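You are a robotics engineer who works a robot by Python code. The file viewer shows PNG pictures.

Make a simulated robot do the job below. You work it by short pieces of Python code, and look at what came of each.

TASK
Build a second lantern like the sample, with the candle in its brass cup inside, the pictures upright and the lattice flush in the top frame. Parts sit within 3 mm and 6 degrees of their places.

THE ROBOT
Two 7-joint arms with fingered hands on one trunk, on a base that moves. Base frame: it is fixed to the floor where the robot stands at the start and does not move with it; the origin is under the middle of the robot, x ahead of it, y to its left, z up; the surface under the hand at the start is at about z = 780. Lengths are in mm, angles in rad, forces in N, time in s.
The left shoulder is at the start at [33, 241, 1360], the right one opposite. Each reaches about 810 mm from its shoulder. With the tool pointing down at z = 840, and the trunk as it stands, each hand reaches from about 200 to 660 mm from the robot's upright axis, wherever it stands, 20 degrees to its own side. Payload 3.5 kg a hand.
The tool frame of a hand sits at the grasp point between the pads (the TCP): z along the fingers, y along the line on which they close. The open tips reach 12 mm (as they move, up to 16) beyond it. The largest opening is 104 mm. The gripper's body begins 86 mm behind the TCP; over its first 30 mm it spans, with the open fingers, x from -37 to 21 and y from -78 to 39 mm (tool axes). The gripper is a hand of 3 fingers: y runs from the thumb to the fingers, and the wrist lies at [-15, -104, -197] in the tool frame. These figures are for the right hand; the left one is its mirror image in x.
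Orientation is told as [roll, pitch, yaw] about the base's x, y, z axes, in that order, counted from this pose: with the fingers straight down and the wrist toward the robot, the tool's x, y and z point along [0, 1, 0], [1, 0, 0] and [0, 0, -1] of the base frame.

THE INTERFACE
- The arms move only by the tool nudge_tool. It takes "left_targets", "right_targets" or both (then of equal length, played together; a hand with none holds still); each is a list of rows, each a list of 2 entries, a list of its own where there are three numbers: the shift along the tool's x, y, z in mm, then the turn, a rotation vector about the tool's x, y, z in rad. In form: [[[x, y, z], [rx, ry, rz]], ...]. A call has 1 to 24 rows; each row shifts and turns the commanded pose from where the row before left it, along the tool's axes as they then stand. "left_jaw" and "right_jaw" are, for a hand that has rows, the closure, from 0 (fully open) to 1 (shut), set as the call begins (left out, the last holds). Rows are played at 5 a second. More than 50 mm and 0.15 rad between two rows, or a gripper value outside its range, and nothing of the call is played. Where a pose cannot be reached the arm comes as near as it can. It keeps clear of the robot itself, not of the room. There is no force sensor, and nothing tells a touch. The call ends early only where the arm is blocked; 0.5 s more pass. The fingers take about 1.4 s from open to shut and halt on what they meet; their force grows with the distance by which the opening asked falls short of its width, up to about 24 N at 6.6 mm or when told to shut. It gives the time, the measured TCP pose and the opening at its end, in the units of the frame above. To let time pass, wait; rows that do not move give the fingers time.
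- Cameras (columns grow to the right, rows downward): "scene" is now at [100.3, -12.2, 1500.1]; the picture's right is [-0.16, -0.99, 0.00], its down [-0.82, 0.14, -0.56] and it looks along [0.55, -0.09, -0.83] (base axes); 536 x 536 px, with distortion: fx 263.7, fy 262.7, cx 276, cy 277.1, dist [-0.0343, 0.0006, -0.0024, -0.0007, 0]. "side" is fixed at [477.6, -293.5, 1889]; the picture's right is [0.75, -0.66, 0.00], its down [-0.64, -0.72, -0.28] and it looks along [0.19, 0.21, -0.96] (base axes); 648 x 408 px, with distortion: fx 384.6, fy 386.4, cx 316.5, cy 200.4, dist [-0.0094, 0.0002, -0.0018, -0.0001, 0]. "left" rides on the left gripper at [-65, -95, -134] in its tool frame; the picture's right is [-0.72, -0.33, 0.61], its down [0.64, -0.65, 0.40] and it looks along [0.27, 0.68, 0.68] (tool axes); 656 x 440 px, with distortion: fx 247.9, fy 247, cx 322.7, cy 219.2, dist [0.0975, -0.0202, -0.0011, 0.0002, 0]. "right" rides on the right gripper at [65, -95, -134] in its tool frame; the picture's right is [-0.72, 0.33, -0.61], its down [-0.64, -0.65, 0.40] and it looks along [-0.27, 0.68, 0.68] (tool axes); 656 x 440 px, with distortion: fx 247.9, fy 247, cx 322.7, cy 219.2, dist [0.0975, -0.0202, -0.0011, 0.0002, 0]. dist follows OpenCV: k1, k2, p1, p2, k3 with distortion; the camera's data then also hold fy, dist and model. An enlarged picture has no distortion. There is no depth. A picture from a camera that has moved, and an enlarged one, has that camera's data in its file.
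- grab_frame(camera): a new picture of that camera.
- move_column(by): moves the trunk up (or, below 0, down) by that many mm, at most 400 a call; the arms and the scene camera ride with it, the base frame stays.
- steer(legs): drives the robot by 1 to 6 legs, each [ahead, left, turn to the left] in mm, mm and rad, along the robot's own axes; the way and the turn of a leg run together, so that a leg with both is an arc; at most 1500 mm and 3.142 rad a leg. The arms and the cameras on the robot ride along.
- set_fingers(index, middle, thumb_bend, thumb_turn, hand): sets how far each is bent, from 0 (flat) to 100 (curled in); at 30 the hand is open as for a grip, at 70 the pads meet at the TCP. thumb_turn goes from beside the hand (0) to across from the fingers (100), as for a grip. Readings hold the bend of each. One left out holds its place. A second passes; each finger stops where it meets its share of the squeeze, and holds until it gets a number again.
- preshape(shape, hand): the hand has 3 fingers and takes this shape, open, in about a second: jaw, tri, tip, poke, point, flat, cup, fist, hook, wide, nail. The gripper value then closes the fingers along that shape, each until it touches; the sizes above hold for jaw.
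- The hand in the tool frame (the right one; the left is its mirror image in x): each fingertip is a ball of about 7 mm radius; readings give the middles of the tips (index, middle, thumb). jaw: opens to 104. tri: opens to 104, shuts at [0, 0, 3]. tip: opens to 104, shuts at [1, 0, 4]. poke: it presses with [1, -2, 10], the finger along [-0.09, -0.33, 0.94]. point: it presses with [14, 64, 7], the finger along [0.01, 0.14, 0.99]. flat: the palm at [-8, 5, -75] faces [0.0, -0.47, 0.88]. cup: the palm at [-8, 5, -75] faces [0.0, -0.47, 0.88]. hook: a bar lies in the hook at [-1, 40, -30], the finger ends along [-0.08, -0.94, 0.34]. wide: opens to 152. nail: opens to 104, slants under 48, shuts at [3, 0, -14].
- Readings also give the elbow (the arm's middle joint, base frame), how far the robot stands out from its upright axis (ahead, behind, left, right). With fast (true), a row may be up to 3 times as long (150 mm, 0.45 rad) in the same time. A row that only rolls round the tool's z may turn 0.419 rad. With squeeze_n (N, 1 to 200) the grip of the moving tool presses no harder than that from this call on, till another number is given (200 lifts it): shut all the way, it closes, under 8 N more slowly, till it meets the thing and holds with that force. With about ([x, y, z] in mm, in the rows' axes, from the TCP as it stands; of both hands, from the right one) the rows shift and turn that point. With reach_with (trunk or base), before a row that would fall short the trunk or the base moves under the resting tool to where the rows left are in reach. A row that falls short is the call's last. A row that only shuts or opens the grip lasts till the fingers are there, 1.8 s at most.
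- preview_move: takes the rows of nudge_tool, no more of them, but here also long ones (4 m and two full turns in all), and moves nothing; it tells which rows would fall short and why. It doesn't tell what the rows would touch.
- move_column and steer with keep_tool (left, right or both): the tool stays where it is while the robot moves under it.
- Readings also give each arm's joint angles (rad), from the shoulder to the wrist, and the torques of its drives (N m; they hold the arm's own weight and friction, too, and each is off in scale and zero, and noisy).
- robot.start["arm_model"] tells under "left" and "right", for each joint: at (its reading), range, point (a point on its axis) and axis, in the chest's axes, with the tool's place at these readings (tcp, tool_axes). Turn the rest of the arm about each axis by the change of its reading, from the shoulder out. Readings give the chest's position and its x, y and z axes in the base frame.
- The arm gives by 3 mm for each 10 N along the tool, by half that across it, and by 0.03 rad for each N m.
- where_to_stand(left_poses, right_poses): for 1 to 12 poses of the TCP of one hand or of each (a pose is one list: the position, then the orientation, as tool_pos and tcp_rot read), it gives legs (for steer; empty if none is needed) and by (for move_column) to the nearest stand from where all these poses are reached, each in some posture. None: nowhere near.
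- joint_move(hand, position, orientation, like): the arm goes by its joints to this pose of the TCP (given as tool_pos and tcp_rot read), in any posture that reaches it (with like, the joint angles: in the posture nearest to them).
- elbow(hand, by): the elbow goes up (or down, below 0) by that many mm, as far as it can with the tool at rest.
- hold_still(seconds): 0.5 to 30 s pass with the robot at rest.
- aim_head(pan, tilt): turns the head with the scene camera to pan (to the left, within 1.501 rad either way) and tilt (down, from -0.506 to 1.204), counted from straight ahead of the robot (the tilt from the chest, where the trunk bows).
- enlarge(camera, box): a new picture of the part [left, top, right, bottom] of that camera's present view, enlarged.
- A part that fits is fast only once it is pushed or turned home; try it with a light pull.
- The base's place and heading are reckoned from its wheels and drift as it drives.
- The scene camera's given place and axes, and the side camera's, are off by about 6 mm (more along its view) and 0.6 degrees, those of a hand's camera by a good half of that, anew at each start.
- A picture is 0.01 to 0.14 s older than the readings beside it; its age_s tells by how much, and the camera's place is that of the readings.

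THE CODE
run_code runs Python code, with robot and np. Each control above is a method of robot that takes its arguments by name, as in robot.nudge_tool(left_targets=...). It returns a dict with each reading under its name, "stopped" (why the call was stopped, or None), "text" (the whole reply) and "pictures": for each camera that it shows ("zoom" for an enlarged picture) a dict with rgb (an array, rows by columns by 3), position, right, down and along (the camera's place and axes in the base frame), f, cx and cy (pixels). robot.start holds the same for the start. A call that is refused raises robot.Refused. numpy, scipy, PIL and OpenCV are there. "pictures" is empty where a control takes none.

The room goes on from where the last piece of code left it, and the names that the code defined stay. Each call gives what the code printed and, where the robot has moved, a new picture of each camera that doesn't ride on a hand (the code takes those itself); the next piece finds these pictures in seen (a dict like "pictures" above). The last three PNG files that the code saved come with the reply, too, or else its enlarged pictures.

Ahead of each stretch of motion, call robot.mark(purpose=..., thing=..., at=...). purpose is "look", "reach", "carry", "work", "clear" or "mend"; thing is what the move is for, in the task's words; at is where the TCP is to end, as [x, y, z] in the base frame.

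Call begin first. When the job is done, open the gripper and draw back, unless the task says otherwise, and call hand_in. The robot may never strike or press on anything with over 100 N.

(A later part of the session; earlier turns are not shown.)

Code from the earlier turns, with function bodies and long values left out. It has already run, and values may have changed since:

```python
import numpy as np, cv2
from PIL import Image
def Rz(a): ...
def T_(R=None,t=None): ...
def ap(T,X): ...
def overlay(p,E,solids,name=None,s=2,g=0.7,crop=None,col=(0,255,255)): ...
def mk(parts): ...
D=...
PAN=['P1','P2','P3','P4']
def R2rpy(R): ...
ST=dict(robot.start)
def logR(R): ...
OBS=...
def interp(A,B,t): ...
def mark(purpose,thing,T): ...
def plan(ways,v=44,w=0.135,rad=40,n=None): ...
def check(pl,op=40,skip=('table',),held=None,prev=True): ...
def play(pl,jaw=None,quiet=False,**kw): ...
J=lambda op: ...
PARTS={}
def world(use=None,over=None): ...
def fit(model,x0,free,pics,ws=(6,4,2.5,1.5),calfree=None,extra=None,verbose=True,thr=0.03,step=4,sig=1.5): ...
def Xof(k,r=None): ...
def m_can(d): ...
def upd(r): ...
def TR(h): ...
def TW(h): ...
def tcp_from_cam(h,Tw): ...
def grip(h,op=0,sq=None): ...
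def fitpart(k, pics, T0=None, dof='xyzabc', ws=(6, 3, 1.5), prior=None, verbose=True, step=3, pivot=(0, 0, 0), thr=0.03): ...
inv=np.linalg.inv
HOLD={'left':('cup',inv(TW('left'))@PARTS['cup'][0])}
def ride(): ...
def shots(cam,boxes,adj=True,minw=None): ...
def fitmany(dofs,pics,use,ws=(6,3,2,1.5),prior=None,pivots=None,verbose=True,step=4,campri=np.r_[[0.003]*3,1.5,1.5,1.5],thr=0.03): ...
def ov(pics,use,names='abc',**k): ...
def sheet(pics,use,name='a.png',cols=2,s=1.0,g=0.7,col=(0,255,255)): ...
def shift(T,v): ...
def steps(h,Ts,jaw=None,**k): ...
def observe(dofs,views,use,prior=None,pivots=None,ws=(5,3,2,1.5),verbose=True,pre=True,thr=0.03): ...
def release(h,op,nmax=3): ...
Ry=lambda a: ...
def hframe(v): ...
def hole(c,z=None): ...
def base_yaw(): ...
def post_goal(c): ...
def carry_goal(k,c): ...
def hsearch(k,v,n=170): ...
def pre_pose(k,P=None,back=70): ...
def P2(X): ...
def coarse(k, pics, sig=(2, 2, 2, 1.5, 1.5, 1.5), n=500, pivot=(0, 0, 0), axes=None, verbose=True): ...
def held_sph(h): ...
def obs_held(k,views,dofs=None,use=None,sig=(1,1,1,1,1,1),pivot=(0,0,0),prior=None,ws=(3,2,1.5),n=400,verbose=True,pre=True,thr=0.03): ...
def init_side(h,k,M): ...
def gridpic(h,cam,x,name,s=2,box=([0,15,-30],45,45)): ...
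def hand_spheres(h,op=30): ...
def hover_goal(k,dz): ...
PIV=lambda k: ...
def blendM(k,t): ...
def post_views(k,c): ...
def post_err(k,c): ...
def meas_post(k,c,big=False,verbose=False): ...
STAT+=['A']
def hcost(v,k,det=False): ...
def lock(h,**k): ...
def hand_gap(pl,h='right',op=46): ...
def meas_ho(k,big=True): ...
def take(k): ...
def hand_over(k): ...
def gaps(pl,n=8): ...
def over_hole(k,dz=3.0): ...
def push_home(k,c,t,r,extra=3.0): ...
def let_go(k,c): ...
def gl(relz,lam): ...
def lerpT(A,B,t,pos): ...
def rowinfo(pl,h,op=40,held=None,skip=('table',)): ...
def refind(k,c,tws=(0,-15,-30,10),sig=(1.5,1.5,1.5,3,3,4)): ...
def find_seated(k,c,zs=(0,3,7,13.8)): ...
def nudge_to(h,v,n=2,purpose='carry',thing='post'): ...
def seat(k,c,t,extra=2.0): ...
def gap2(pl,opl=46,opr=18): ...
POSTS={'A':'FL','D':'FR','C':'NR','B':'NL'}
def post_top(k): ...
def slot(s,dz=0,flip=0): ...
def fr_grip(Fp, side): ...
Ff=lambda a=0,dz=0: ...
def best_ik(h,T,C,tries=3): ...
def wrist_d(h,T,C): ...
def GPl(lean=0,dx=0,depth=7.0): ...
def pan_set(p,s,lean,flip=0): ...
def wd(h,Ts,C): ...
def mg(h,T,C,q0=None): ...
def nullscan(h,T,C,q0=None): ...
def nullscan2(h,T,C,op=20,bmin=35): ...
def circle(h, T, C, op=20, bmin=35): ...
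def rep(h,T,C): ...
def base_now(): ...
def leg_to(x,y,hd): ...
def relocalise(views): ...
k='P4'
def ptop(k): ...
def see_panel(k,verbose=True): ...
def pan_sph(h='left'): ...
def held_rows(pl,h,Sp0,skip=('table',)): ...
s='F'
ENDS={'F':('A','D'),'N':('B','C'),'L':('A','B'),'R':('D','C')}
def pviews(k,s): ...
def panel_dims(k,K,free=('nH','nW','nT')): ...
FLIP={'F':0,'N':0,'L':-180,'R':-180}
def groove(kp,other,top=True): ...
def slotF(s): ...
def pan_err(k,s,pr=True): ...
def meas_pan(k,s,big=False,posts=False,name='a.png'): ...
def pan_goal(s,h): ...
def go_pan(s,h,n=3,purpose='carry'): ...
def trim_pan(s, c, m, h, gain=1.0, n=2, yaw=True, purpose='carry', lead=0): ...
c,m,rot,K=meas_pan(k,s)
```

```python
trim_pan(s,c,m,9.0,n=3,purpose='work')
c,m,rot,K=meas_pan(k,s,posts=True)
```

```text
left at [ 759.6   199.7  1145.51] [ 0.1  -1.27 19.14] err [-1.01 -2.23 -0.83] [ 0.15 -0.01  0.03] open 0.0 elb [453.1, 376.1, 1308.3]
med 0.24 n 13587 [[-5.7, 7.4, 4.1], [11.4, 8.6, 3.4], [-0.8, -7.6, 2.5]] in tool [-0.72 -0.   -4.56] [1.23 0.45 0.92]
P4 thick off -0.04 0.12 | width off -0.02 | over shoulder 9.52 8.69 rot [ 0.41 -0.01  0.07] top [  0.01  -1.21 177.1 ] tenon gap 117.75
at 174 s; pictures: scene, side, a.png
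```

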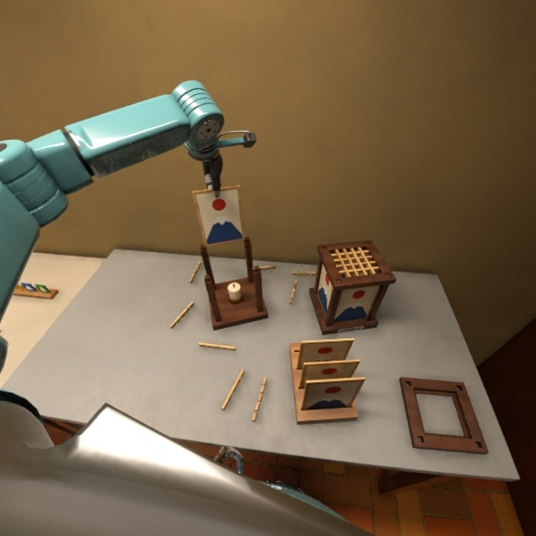

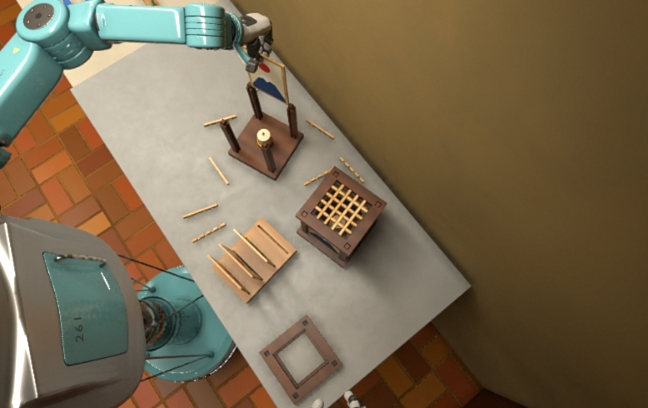

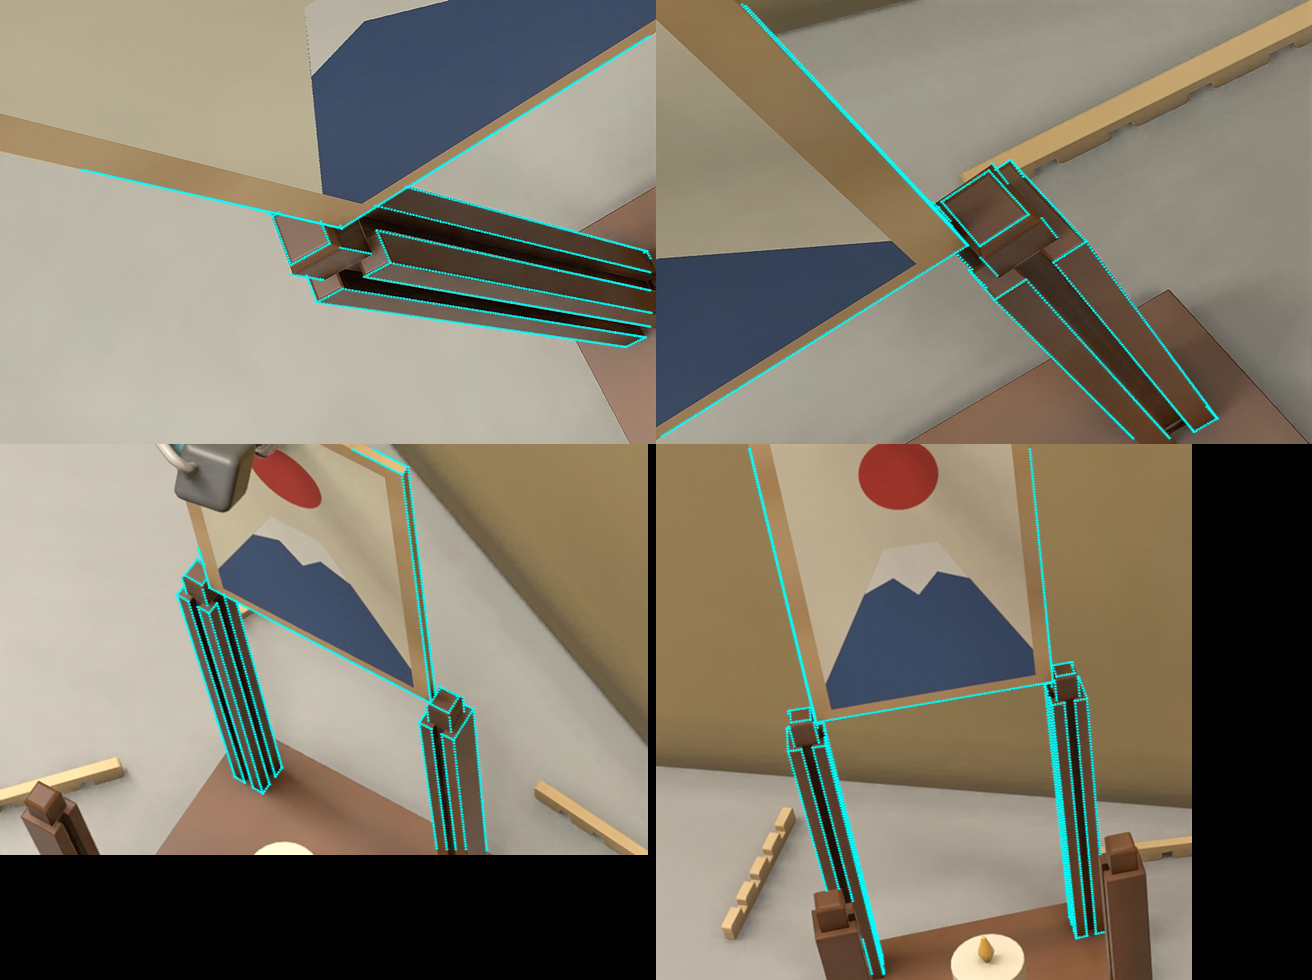

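```python
trim_pan(s,c,m,-4.0,n=3,purpose='work',yaw=False)
c,m,rot,K=meas_pan(k,s,posts=True)
```

```text
left at [ 759.9   196.8  1131.51] [-0.02 -1.27 19.14] err [-0.93 -5.16 -1.84] [ 0.04 -0.02 -0.06] open 0.0 elb [454.6, 370.7, 1301.5]
med 0.24 n 13651 [[-5.7, 7.4, 4.1], [11.4, 8.6, 3.4], [-0.8, -7.6, 2.5]] in tool [-0.77 -0.   -4.57] [1.21 0.77 0.88]
P4 thick off -0.46 -0.18 | width off -0.14 | over shoulder -3.92 -5.36 rot [0.71 0.03 0.13] top [ -0.23  -2.21 163.34] tenon gap 118.33
at 175 s; pictures: scene, side, a.png
```

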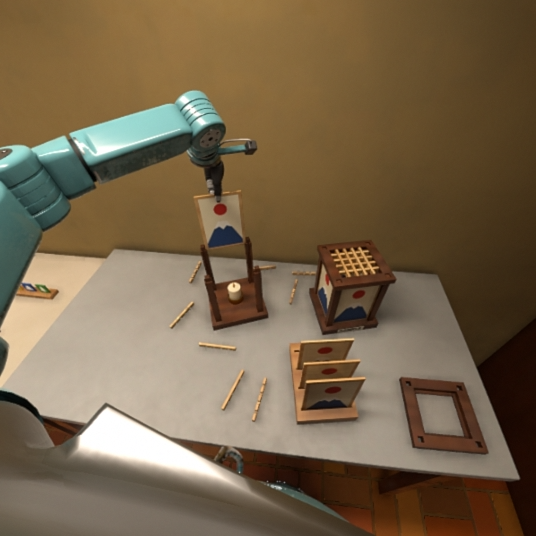

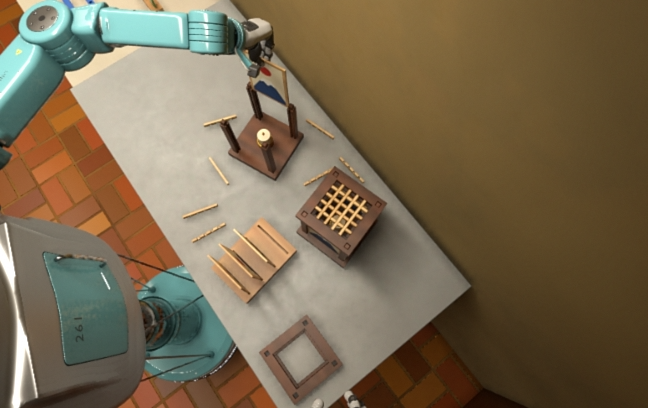

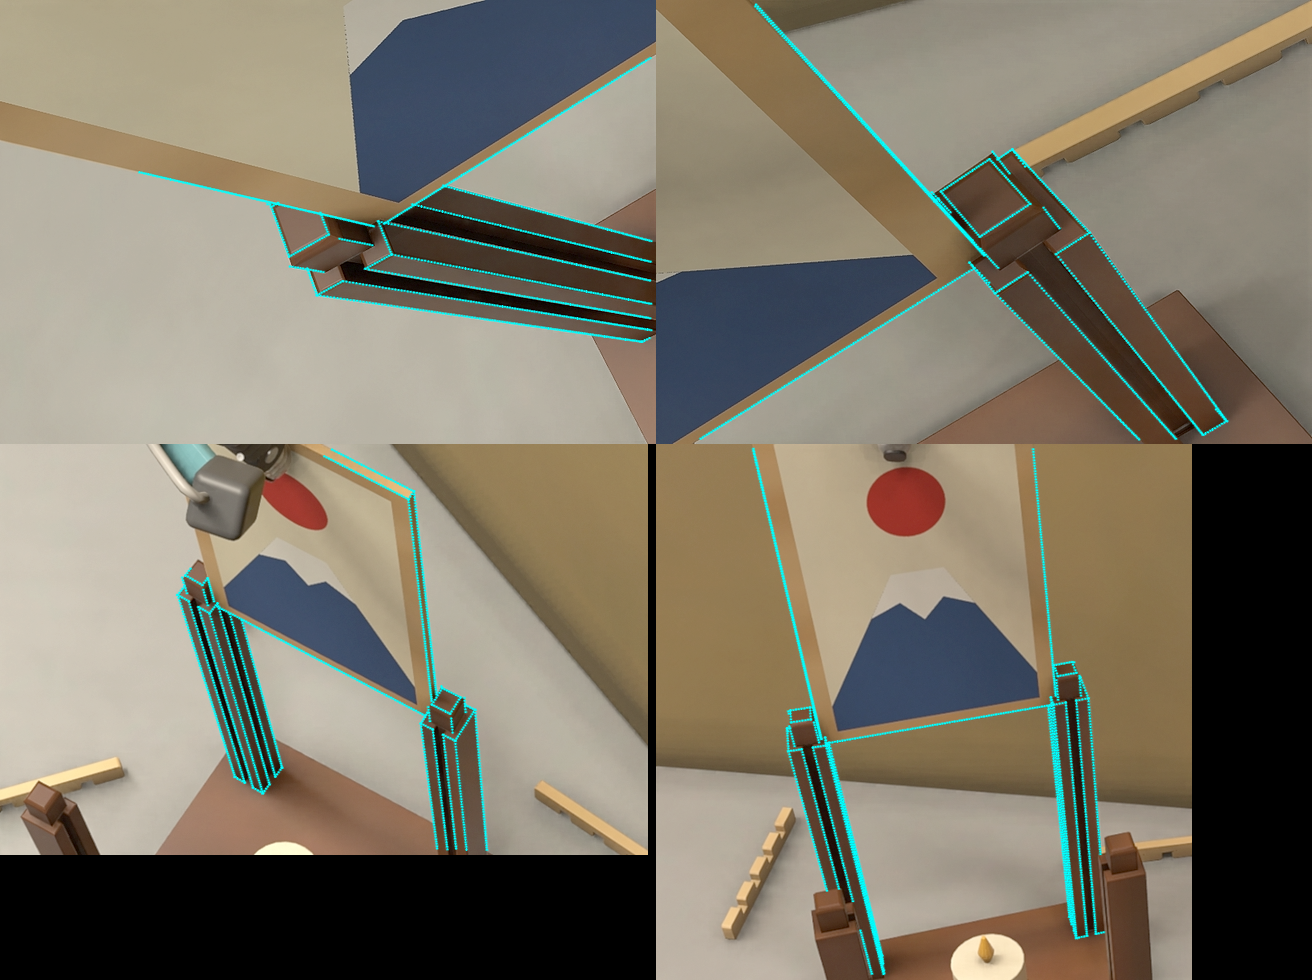

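```python
def pan_nom(k,s):
    Q=inv(slot(s,0,FLIP[s]))@PARTS[k][0];c=ap(Q,[[0,D['nW']/2,-D['nH']],[0,-D['nW']/2,-D['nH']]])
    print('vs nominal: top',Q[:3,3],'bottom corners',c[0],c[1]);return Q
def slide(s,dz,n,extra=0):
    T0=TW('left');Tg=slot(s,dz,FLIP[s])@inv(HOLD['left'][1]);mark('work','panel',slot(s,0,FLIP[s])@inv(HOLD['left'][1]))
    Ts=[]
    for i,x in enumerate(np.linspace(0,1,n+1)[1:]):
        xz=x if n<4 else 0.5*x+0.5*(0.5-0.5*np.cos(np.pi*x));A=interp(T0,Tg,min(1,2*x));A[2,3]=T0[2,3]+(Tg[2,3]-T0[2,3])*xz;Ts.append(A)
    if extra: Ts.append(shift(Tg,[0,0,-extra]))
    tq=np.array(ST['left_joint torques']);steps('left',Ts);print('dtq',np.array(ST['left_joint torques'])-tq)
pan_nom(k,s)
slide(s,115,4)
c,m,rot,K=meas_pan(k,s,posts=True);pan_nom(k,s)
```

```text
vs nominal: top [ -0.28  -2.55 166.58] bottom corners [-0.7  58.09 -0.69] [ -0.06 -59.06  -2.13]
left at [ 760.83  201.38 1079.51] [-0.71 -1.5  18.74] err [ 0.13 -1.51 -1.6 ] [ 0.17 -0.26 -0.15] open 0.0 elb [453.5, 382.2, 1284.3]
dtq [ 0.59 -0.09  0.18 -0.11  0.08 -0.09  0.  ]
med 0.26 n 11277 [[-5.7, 7.4, 4.1], [11.4, 8.6, 3.4], [-0.8, -7.6, 2.5]] in tool [-0.27  0.8  -3.55] [1.92 0.25 1.01]
P4 thick off 0.46 -0.26 | width off -1.05 | over shoulder -58.23 -56.90 rot [-0.65  0.39 -0.36] top [  1.25   0.86 110.42] tenon gap 117.99
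vs nominal: top [  1.25   1.19 113.65] bottom corners [  0.41  57.86 -55.  ] [ -0.21 -59.29 -53.67]
at 177 s; pictures: scene, side, a.png
```

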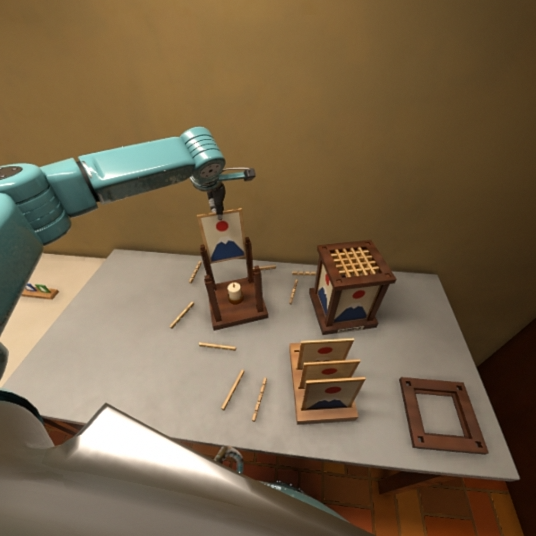

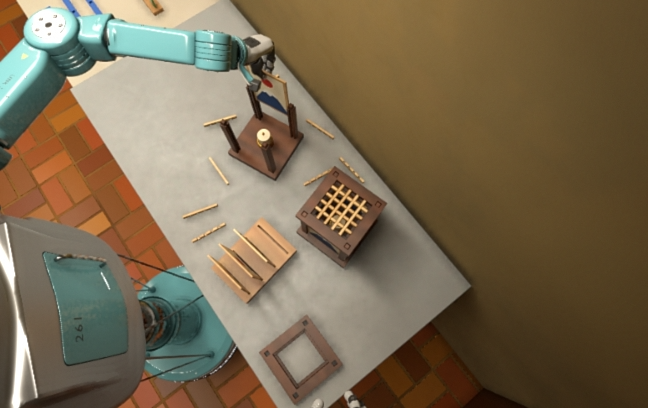

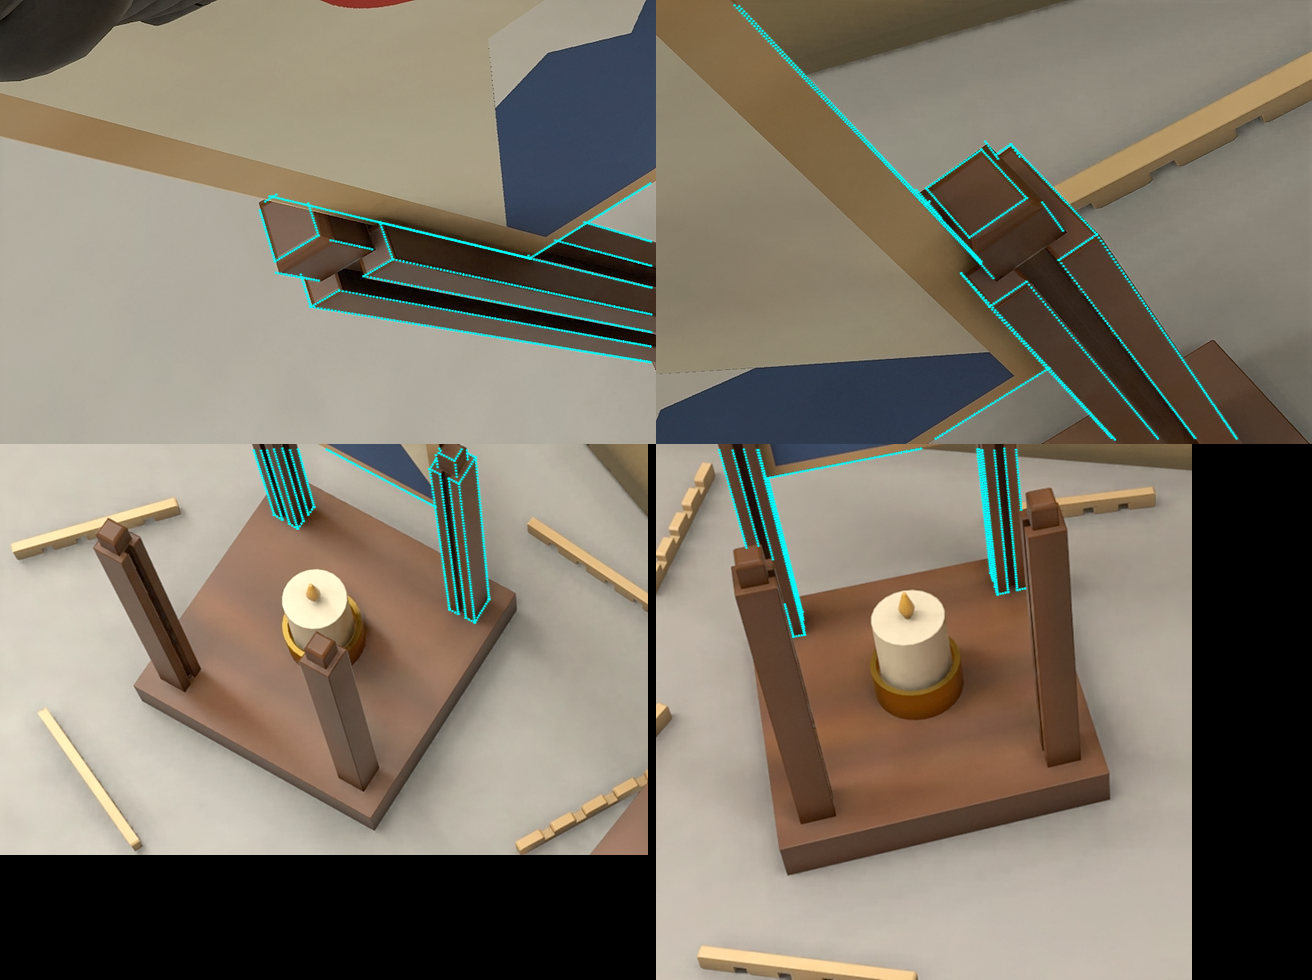

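```python
slide(s,0,6,extra=1.0)
c,m,rot,K=meas_pan(k,s,posts=True);pan_nom(k,s)
```

```text
left at [759.86 198.96 967.61] [-0.36 -1.73 18.8 ] err [-0.21 -3.38  1.5 ] [-0.15  0.15 -0.22] open 0.0 elb [448.6, 358.9, 1237.1]
dtq [-2.05  1.08 -1.2   0.56  0.24  0.11  0.07]
med 0.26 n 11336 [[-5.7, 7.4, 4.1], [11.1, 7.5, 2.9], [-0.8, -7.6, 2.5]] in tool [-1.42 -0.03 -5.2 ] [0.95 0.69 0.63]
P4 thick off 2.06 2.14 | width off -0.68 | over shoulder -169.35 -170.18 rot [ 0.4  -0.68  0.04] top [ 0.1  -1.86 -1.78] tenon gap 117.38
vs nominal: top [-0.78 -1.84  1.43] bottom corners [   0.96   57.93 -166.14] [   1.46  -59.22 -166.96]
at 179 s; pictures: scene, side, a.png
```

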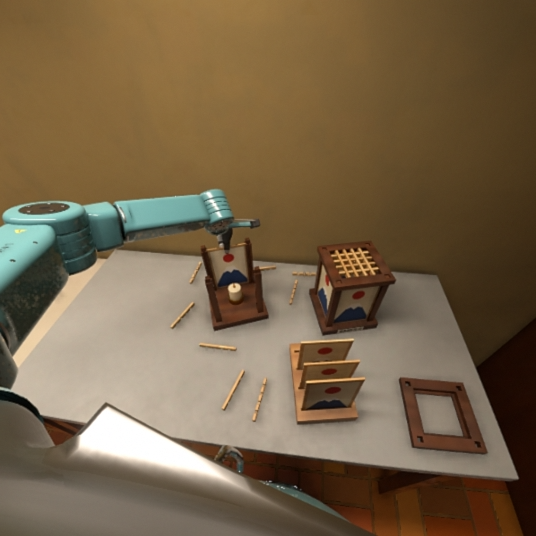

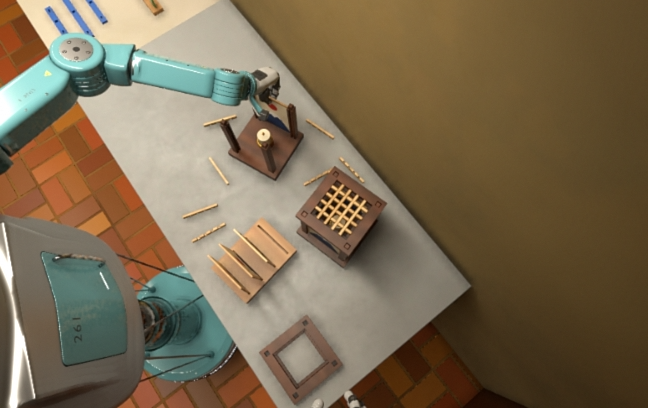

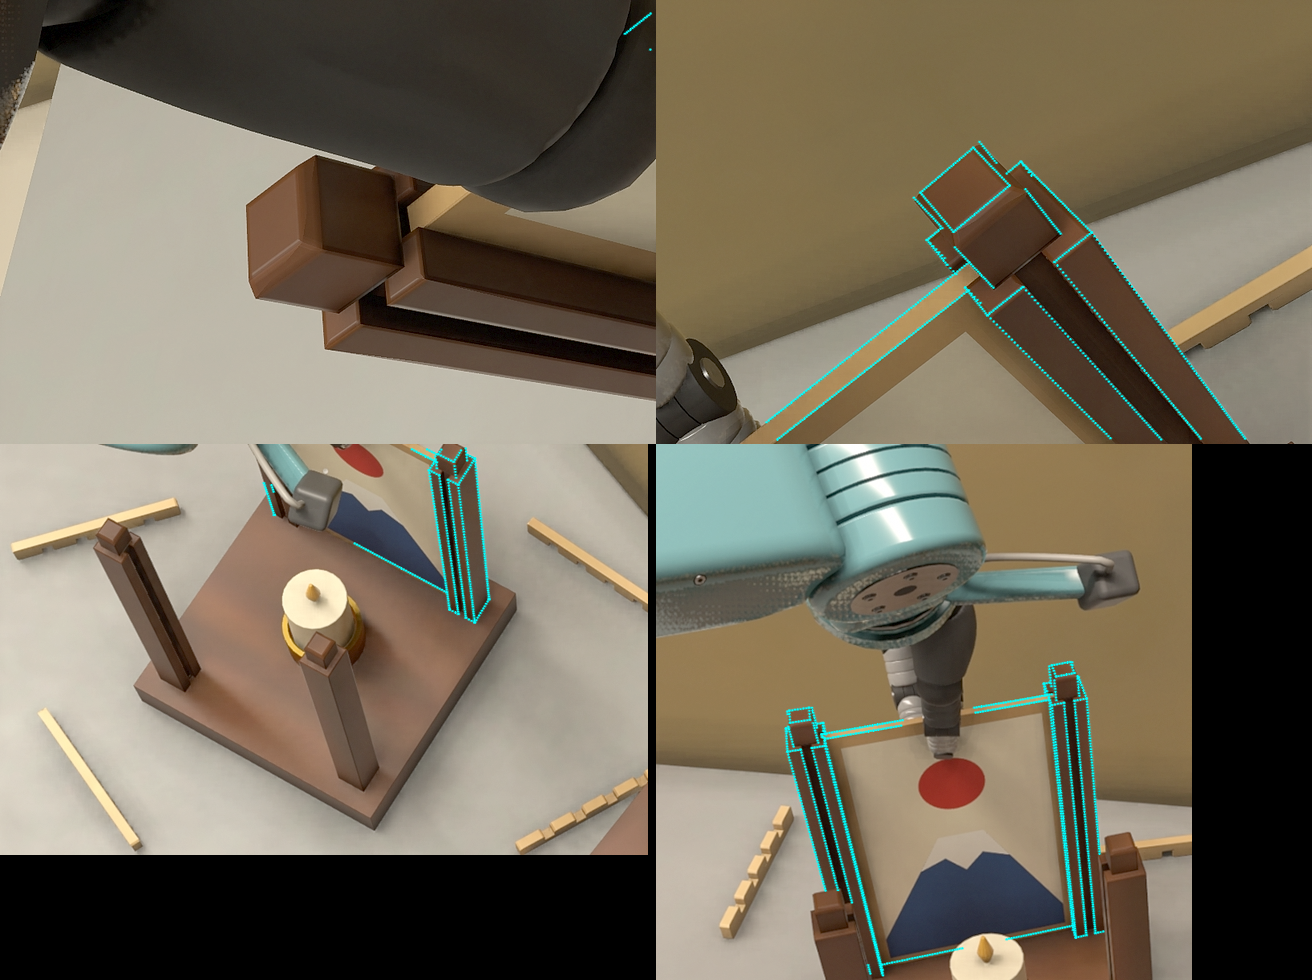

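```python
def let_pan(k,s):
    T=TW('left');mark('clear','panel',shift(T,[0,0,50]));release('left',24);HOLD.pop('left',None)
    a,b=ENDS[s];PARTS[k][0]=slot(s,0.7,FLIP[s])
    K=observe({k:'xyzabc',a:'xyab',b:'xyab'},pviews(k,s),[u for u in STAT if u not in (a,b)]+['base'],prior={k:1.5,a:.7,b:.7},pivots={a:(0,0,85 if a=='D' else -85),b:(0,0,85 if b=='D' else -85),k:(0,0,-84)},ws=(5,3,2,1.5),verbose=False)
    print('med %.2f n %d'%(fit.med,fit.n));pan_nom(k,s);posts_now()
    OBS[k]=(PARTS[k][0],(-2,2,-59,59,-168,0))
    if k not in STAT: STAT.append(k)
    return K
def posts_now():
    Bi=inv(PARTS['base'][0])
    for k_ in 'ADCB':
        P=PARTS[k_][0];sg=-1 if k_=='D' else 1
        print(' ',k_,POSTS[k_],'foot',ap(Bi,ap(P,[0,0,-sg*D['pl']/2]))[:2],'top',ap(Bi,ap(P,[0,0,sg*D['pl']/2]))[:2])
K=let_pan(k,s)
P_=shots('left',[ap(PARTS[k][0],[[0,-70,-175],[0,-20,-150]]),ap(PARTS[k][0],[[0,70,-175],[0,20,-150]])],adj=False)+shots('side',[ap(PARTS[k][0],[[0,-70,-175],[0,70,-150]])],adj=False)+shots('scene',[ap(PARTS[k][0],[[0,-70,-175],[0,70,-150]])],adj=False)
sheet(P_,None,g=0.6)
```

```text
left opening 24.2 tries 1 t 180.2
med 0.24 n 11262
vs nominal: top [0.16 0.88 1.45] bottom corners [   1.21   59.67 -166.47] [   1.36  -57.48 -166.62]
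  A FL foot [64.49 64.77] top [63.97 64.46]
  D FR foot [ 64.17 -64.39] top [ 64.07 -64.2 ]
  C NR foot [-64.31 -64.  ] top [-64.4  -63.89]
  B NL foot [-64.37  64.03] top [-65.14  63.17]
at 180 s; pictures: scene, side, a.png
```

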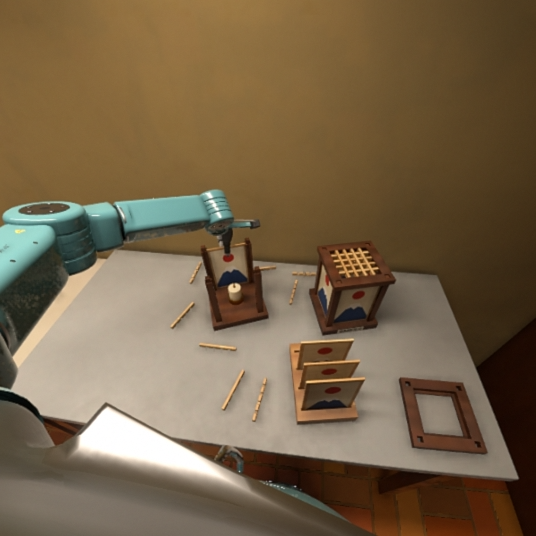

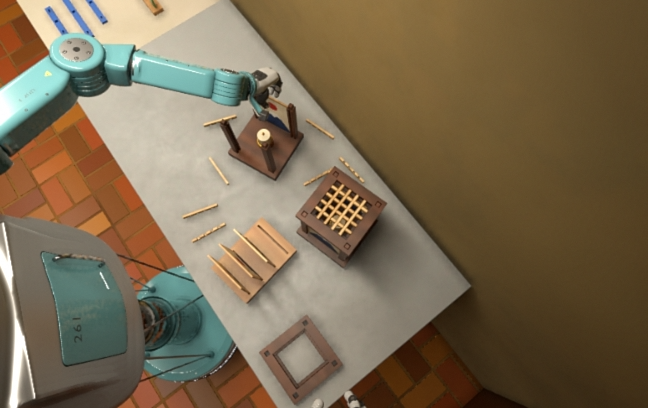

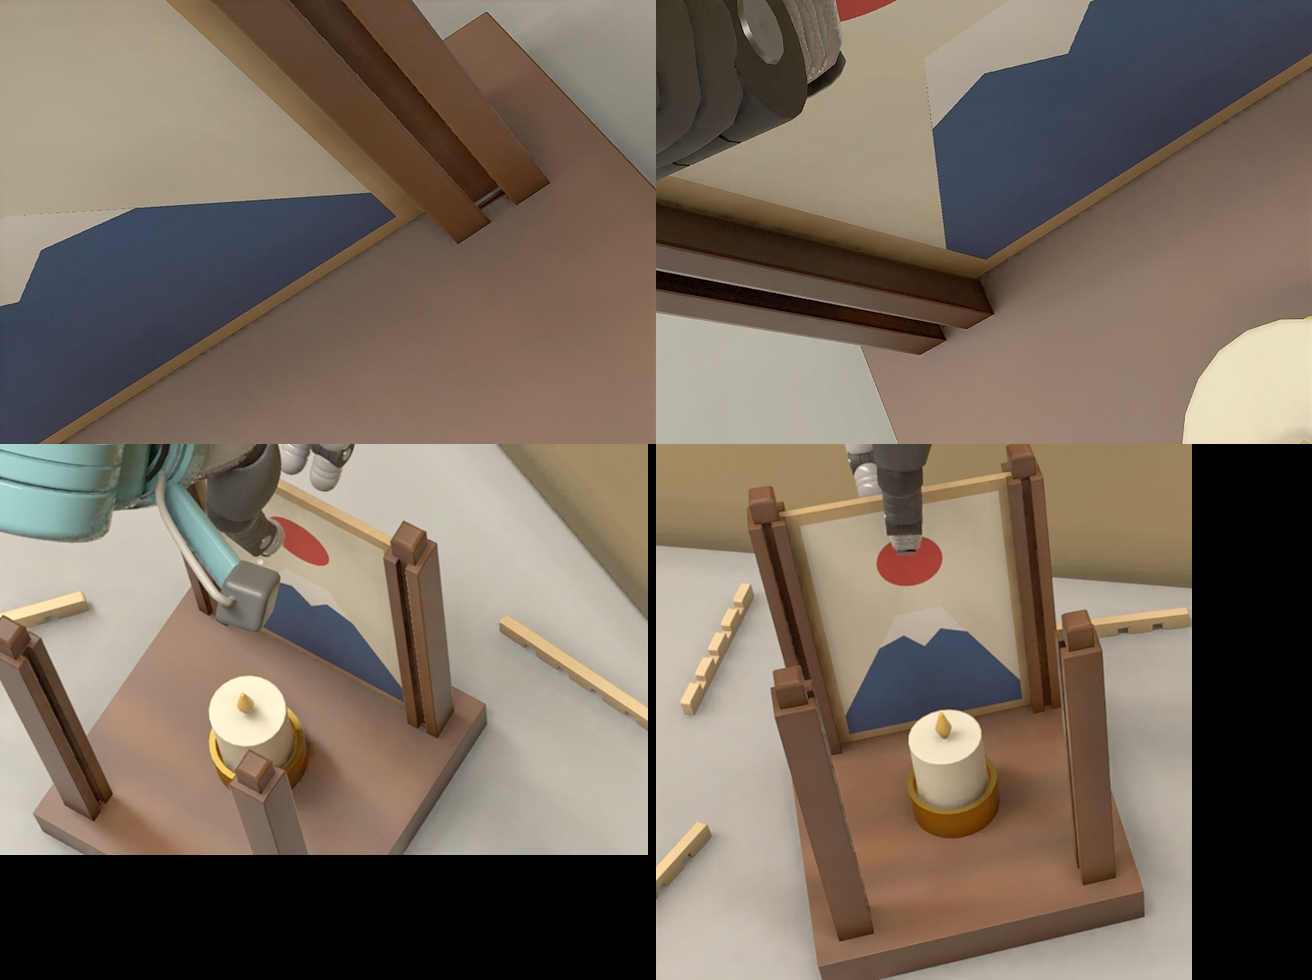

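```python
def pic_edges(d,side=-1):
    x=side*(2.05);a=D['nW']/2-d['rim'];t=np.linspace(0,2*np.pi,25)
    C_=np.c_[np.full(25,x),d['sr']*np.cos(t),d['sz']+d['sr']*np.sin(t)]
    E=[(C_[i],C_[i+1]) for i in range(24)]+[((x,-a+6,d['zb']),(x,a-6,d['zb']))]
    return np.array(E,float)
def fit_pic(T,pics,x0,free):
    _,So=world([]) if False else mk([(T_(),[((0,0,0),(0,0,.01))],[])]+[(Tn,[],b) for n,(Tn,e,b) in PARTS.items() if n not in PAN+['sample']])
    def m(d): return ap(T@T_(t=[d['x'],d['y'],0]),pic_edges(d)),So
    return fit(m,x0,free,pics,ws=(14,8,4,2),step=3)
Kp=[]
for cam in ('left','side','scene','right'):
    ps=shots(cam,[Xof(k),Xof('sample'),Xof('base'),Xof('rack')]);Kp+=ps
fitmany({},[p for p in Kp if p['cam']!='side'],[u for u in STAT if u!=k]+['base','frame'],ws=(8,4,2),verbose=False)
x0=dict(rim=7,sr=17,sz=130,zb=7,x=0,y=0)
Tm=slot('F',-D['nH']);Tsm=PARTS['sample'][0]@T_(t=[-D['sp']/2,0,D['bt']])
for T in (Tm,Tsm):
    d=fit_pic(T,Kp,x0,['sr','sz','zb','y'])
ims=[]
for T,cam,i in ((Tm,'scene',0),(Tsm,'scene',1),(Tm,'left',0),(Tsm,'right',1)):
    p=[p for p in Kp if p['cam']==cam][i];ims.append(overlay(p,ap(T,pic_edges(d)),[],None,s=1))
Image.fromarray(np.concatenate([np.concatenate(ims[:2],1)[:536,:1072],np.concatenate([ims[2][:,:536],ims[3][:,60:596]],1)])).save('a.png')
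```

```text
le:149/149(0.46) le:98/98(0.05) si:67/67(0.22) si:49/49(0.43) sc:65/68(1.81) sc:52/56(2.03)
  sr=17.28(0.09)  sz=125.99(0.09)  zb=5.30(0.13)  y=-0.57(0.12)
  si:42/58(0.45) si:35/50(0.35) sc:82/82(0.09) ri:79/79(0.19) ri:35/35(0.12)
  sr=17.17(0.14)  sz=126.82(0.21)  zb=7.89(0.11)  y=-0.10(0.19)
at 180 s; pictures: a.png
```

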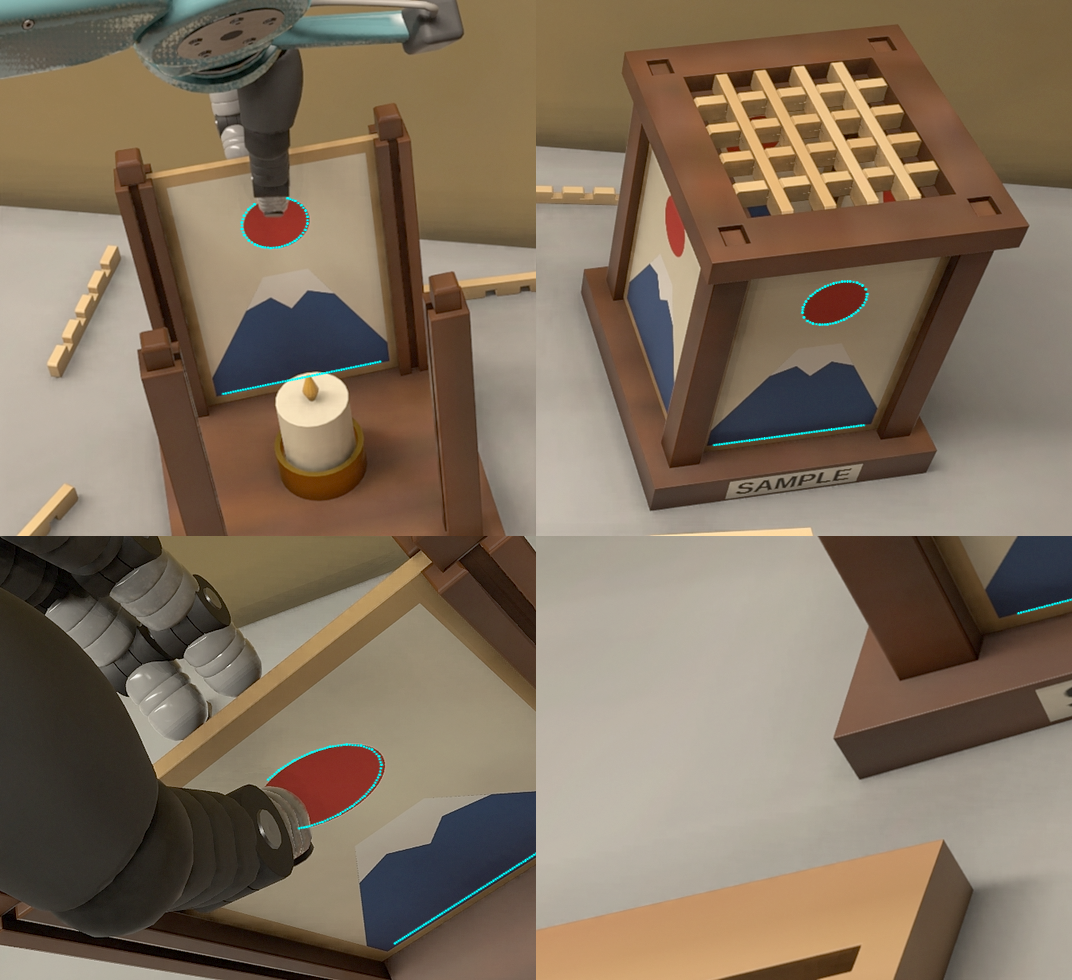

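```python
def to_panel(k,via=None,lean=0):
    T0=TW('left');g=GPl(lean,depth=7.5);hov=shift(PARTS[k][0]@g,[0,0,26]);mark('reach','panel',PARTS[k][0]@g)
    mid=0.5*(T0[:3,3]+hov[:3,3]);mid[2]=1050
    wl=[shift(T0,[0,0,60]),lerpT(T0,hov,0.55,mid if via is None else via),shift(hov,[5,5,30]),hov]
    pl=plan({'left':wl});check(pl,op=24);return pl
k='P3';s='L'
pl=to_panel(k);rowinfo(pl,'left',24)
```

```text
left 13 rows; clear (11.2, 'P4', 24, 0) held - ikerr 0.0 margin 0.15 elbow z 1206 [ 1.28  0.23 -1.7   1.87  0.59 -1.83  2.07]
every row is in reach
0 [760. 201. 984.] m 0.87 [ 1.33  0.81 -1.53  1.29  0.74 -1.14  1.4 ] (11.2, 'P4', 24) 
1 [ 754.  196. 1017.] m 0.79 [ 1.38  0.84 -1.51  1.37  0.76 -1.22  1.38] (36.0, 'P4', 24) 
2 [ 727.  171. 1032.] m 0.69 [ 1.39  0.85 -1.5   1.52  0.75 -1.32  1.45] (44.7, 'postFR', 15) 
3 [ 697.  144. 1036.] m 0.60 [ 1.4   0.84 -1.51  1.64  0.73 -1.4   1.52] (46.4, 'postNR', 33) 
4 [ 667.  117. 1041.] m 0.52 [ 1.4   0.81 -1.51  1.75  0.72 -1.49  1.59] (42.4, 'postNR', 33) 
5 [ 638.   89. 1046.] m 0.44 [ 1.4   0.77 -1.51  1.84  0.71 -1.57  1.66] (47.7, 'postNR', 24) 
6 [ 608.   62. 1046.] m 0.36 [ 1.4   0.7  -1.53  1.9   0.7  -1.65  1.73] (55.8, 'postNR', 24) 
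7 [ 578.   35. 1039.] m 0.30 [ 1.39  0.63 -1.55  1.95  0.69 -1.71  1.81] (77.7, 'postNR', 24) 
8 [ 549.    8. 1030.] m 0.24 [ 1.37  0.54 -1.57  1.96  0.67 -1.76  1.88] (92.3, 'P3', 33) 
9 [ 519.  -18. 1021.] m 0.19 [ 1.35  0.44 -1.6   1.97  0.66 -1.81  1.95] (65.8, 'P3', 33) 
10 [ 490.  -45. 1012.] m 0.15 [ 1.33  0.33 -1.63  1.95  0.65 -1.85  2.01] (46.9, 'P3', 33) 
11 [469. -64. 994.] m 0.15 [ 1.31  0.25 -1.67  1.91  0.62 -1.86  2.06] (31.5, 'P3', 33) 
12 [466. -68. 976.] m 0.18 [ 1.28  0.23 -1.7   1.87  0.59 -1.83  2.07] (17.9, 'P3', 33)
at 180 s; pictures: scene, side
```

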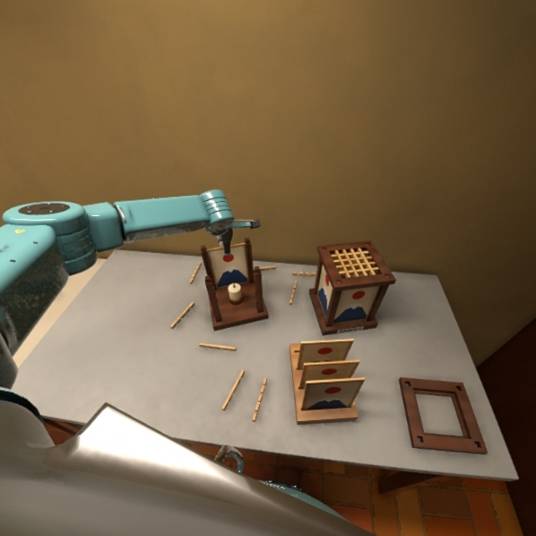

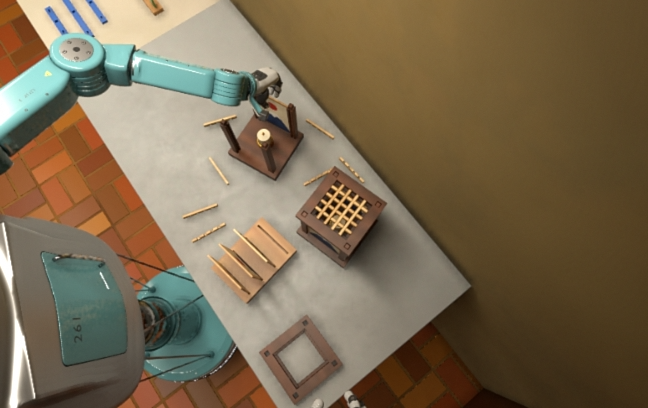

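```python
def to_panel(k,via=None,lean=0):
    T0=TW('left');Tg=PARTS[k][0]@GPl(lean,depth=7.5);mark('reach','panel',Tg)
    mid=0.5*(T0[:3,3]+Tg[:3,3]);mid[2]=1050
    wl=[shift(T0,[0,0,60]),lerpT(T0,Tg,0.6,mid if via is None else via),shift(Tg,[0,0,62]),Tg]
    pl=plan({'left':wl},rad=[40,40,30]);check(pl,op=24,prev=False);return pl
def grab_panel(k):
    K=see_panel(k,False);M=inv(TW('left'))@PARTS[k][0];e=M[:3,3]-[0,0,-4.0]
    if np.abs(e).max()>2.6: 
        print('trim',e);steps('left',[TW('left')@T_(t=e)]);K=see_panel(k,False)
    grip('left',0,sq=6);K=see_panel(k,False)
    HOLD['left']=(k,inv(TW('left'))@PARTS[k][0]);OBS.pop(k,None);sheet([K[0],K[1]],[k])
pl=to_panel(k);play(pl,jaw={'left':J(24)})
grab_panel(k)
T0=TW('left');Th=pan_goal(s,D['tl']+10);print(Th[:3,3],np.degrees(R2rpy(Th[:3,:3])))
wl=[T0@T_(t=[0,0,-45]),lerpT(T0,Th,0.1,[520,0,1100]),lerpT(T0,Th,0.45,[555,90,1190]),shift(Th,[-20,-20,22]),Th]
pl=plan({'left':wl},v=38,w=0.12)
check(pl,op=5);held_rows(pl,'left',pan_sph())
```

```text
left 13 rows; clear (9.5, 'P3', 33, 12) held - ikerr 0.0 margin 0.13 elbow z 1194 [ 1.24  0.22 -1.74  1.83  0.55 -1.78  2.09]
left at [469.3  -72.   948.07] [ 0.27 -2.42  5.33] err [ 3.27 -4.43 -2.12] [ 0.32 -0.24  0.16] open 24.2 elb [443.6, 195.0, 1186.5]
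panel in tool
 [[-0.    1.    0.    2.59]
 [ 1.    0.    0.   -2.51]
 [ 0.    0.   -1.   -5.46]]
left opening 0.3 tips [[-6.7, 5.4, 4.7], [11.1, 7.0, 3.1], [-0.6, -9.3, 3.1]] bend [70.0, 70.0, 69.0, 100.0] t 184.9
panel in tool
 [[-0.    1.    0.    2.38]
 [ 1.    0.    0.01 -1.96]
 [ 0.01  0.   -1.   -4.88]]
[ 677.67  240.49 1160.89] [  0.16  -0.52 -71.12]
left 17 rows; clear (29.6, 'P2', 32, 0) held - ikerr 0.0 margin 0.14 elbow z 1196 [ 1.56  1.16 -1.31  1.32  1.94 -1.27 -0.77]
every row is in reach
-9:rack 21:rack 52:rack 78:P2 78:sample 82:sample 93:postNR 78:postNR 73:postNR 65:postNL 51:postNL 44:postNL 43:postNL 38:postNL 29:postNL 15:postNL 5:postNL
at 185 s; pictures: scene, side, a.png
```

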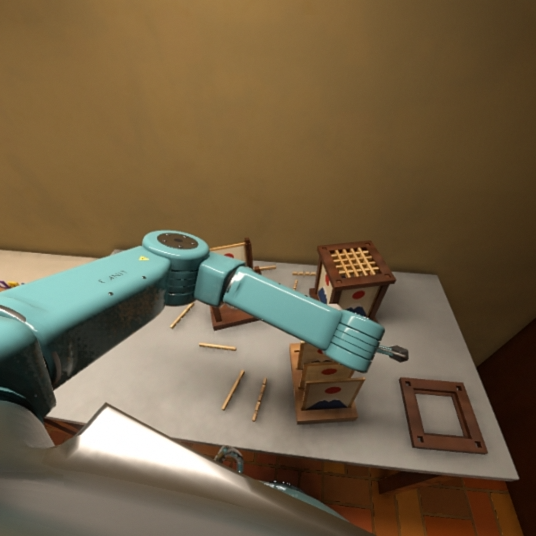

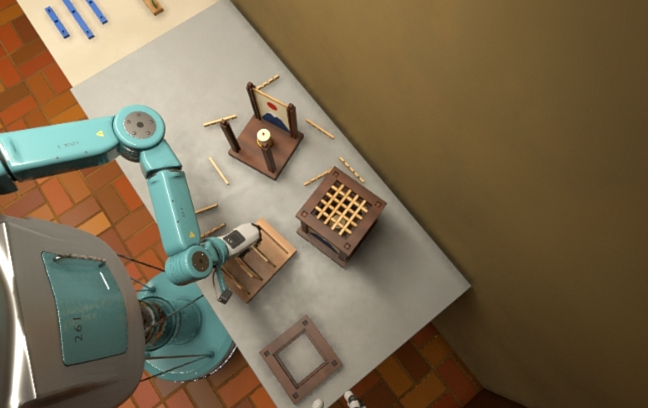

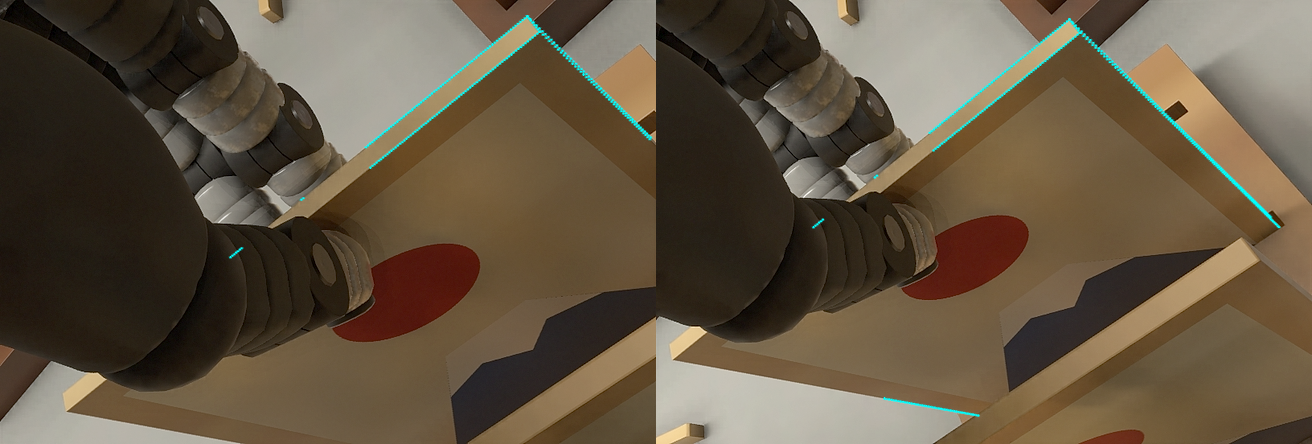

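```python
wl=[T0@T_(t=[0,0,-62]),lerpT(T0,Th,0.12,[520,0,1110]),lerpT(T0,Th,0.5,[560,100,1190]),shift(Th,[-20,-20,22]),Th]
pl=plan({'left':wl},v=38,w=0.12,rad=[28,40,40,40])
check(pl,op=5,prev=False);held_rows(pl,'left',pan_sph())
mark('carry','panel',pan_goal(s,-D['pl']));play(pl)
c,m,rot,K=meas_pan(k,s,big=True,posts=True)
```

```text
left 17 rows; clear (29.6, 'P2', 32, 0) held - ikerr 0.0 margin 0.12 elbow z 1196 [ 1.57  1.16 -1.31  1.32  1.94 -1.27 -0.77]
-9:rack 22:rack 55:rack 72:P2 81:sample 81:sample 94:sample 79:postNR 71:postNR 66:postNL 52:postNL 44:postNL 42:postNL 38:postNL 29:postNL 15:postNL 5:postNL
left at [ 677.36  240.23 1160.08] [  0.13  -0.76 -70.76] err [-0.31 -0.27 -0.82] [-0.24 -0.05  0.36] open 0.4 elb [404.3, 454.7, 1312.3]
med 0.27 n 11989 [[-7.5, 3.9, 4.1], [11.0, 7.9, 3.4], [0.8, -9.6, 3.0]] in tool [ 2.72 -3.45 -4.7 ] [ 3.25 -1.98  3.1 ]
P3 thick off -8.72 -13.12 | width off -8.17 | over shoulder 22.33 26.17 rot [-1.83  2.78 -2.19] top [ -2.69  -2.97 191.97] tenon gap 116.93
at 189 s; pictures: scene, side, a.png
```

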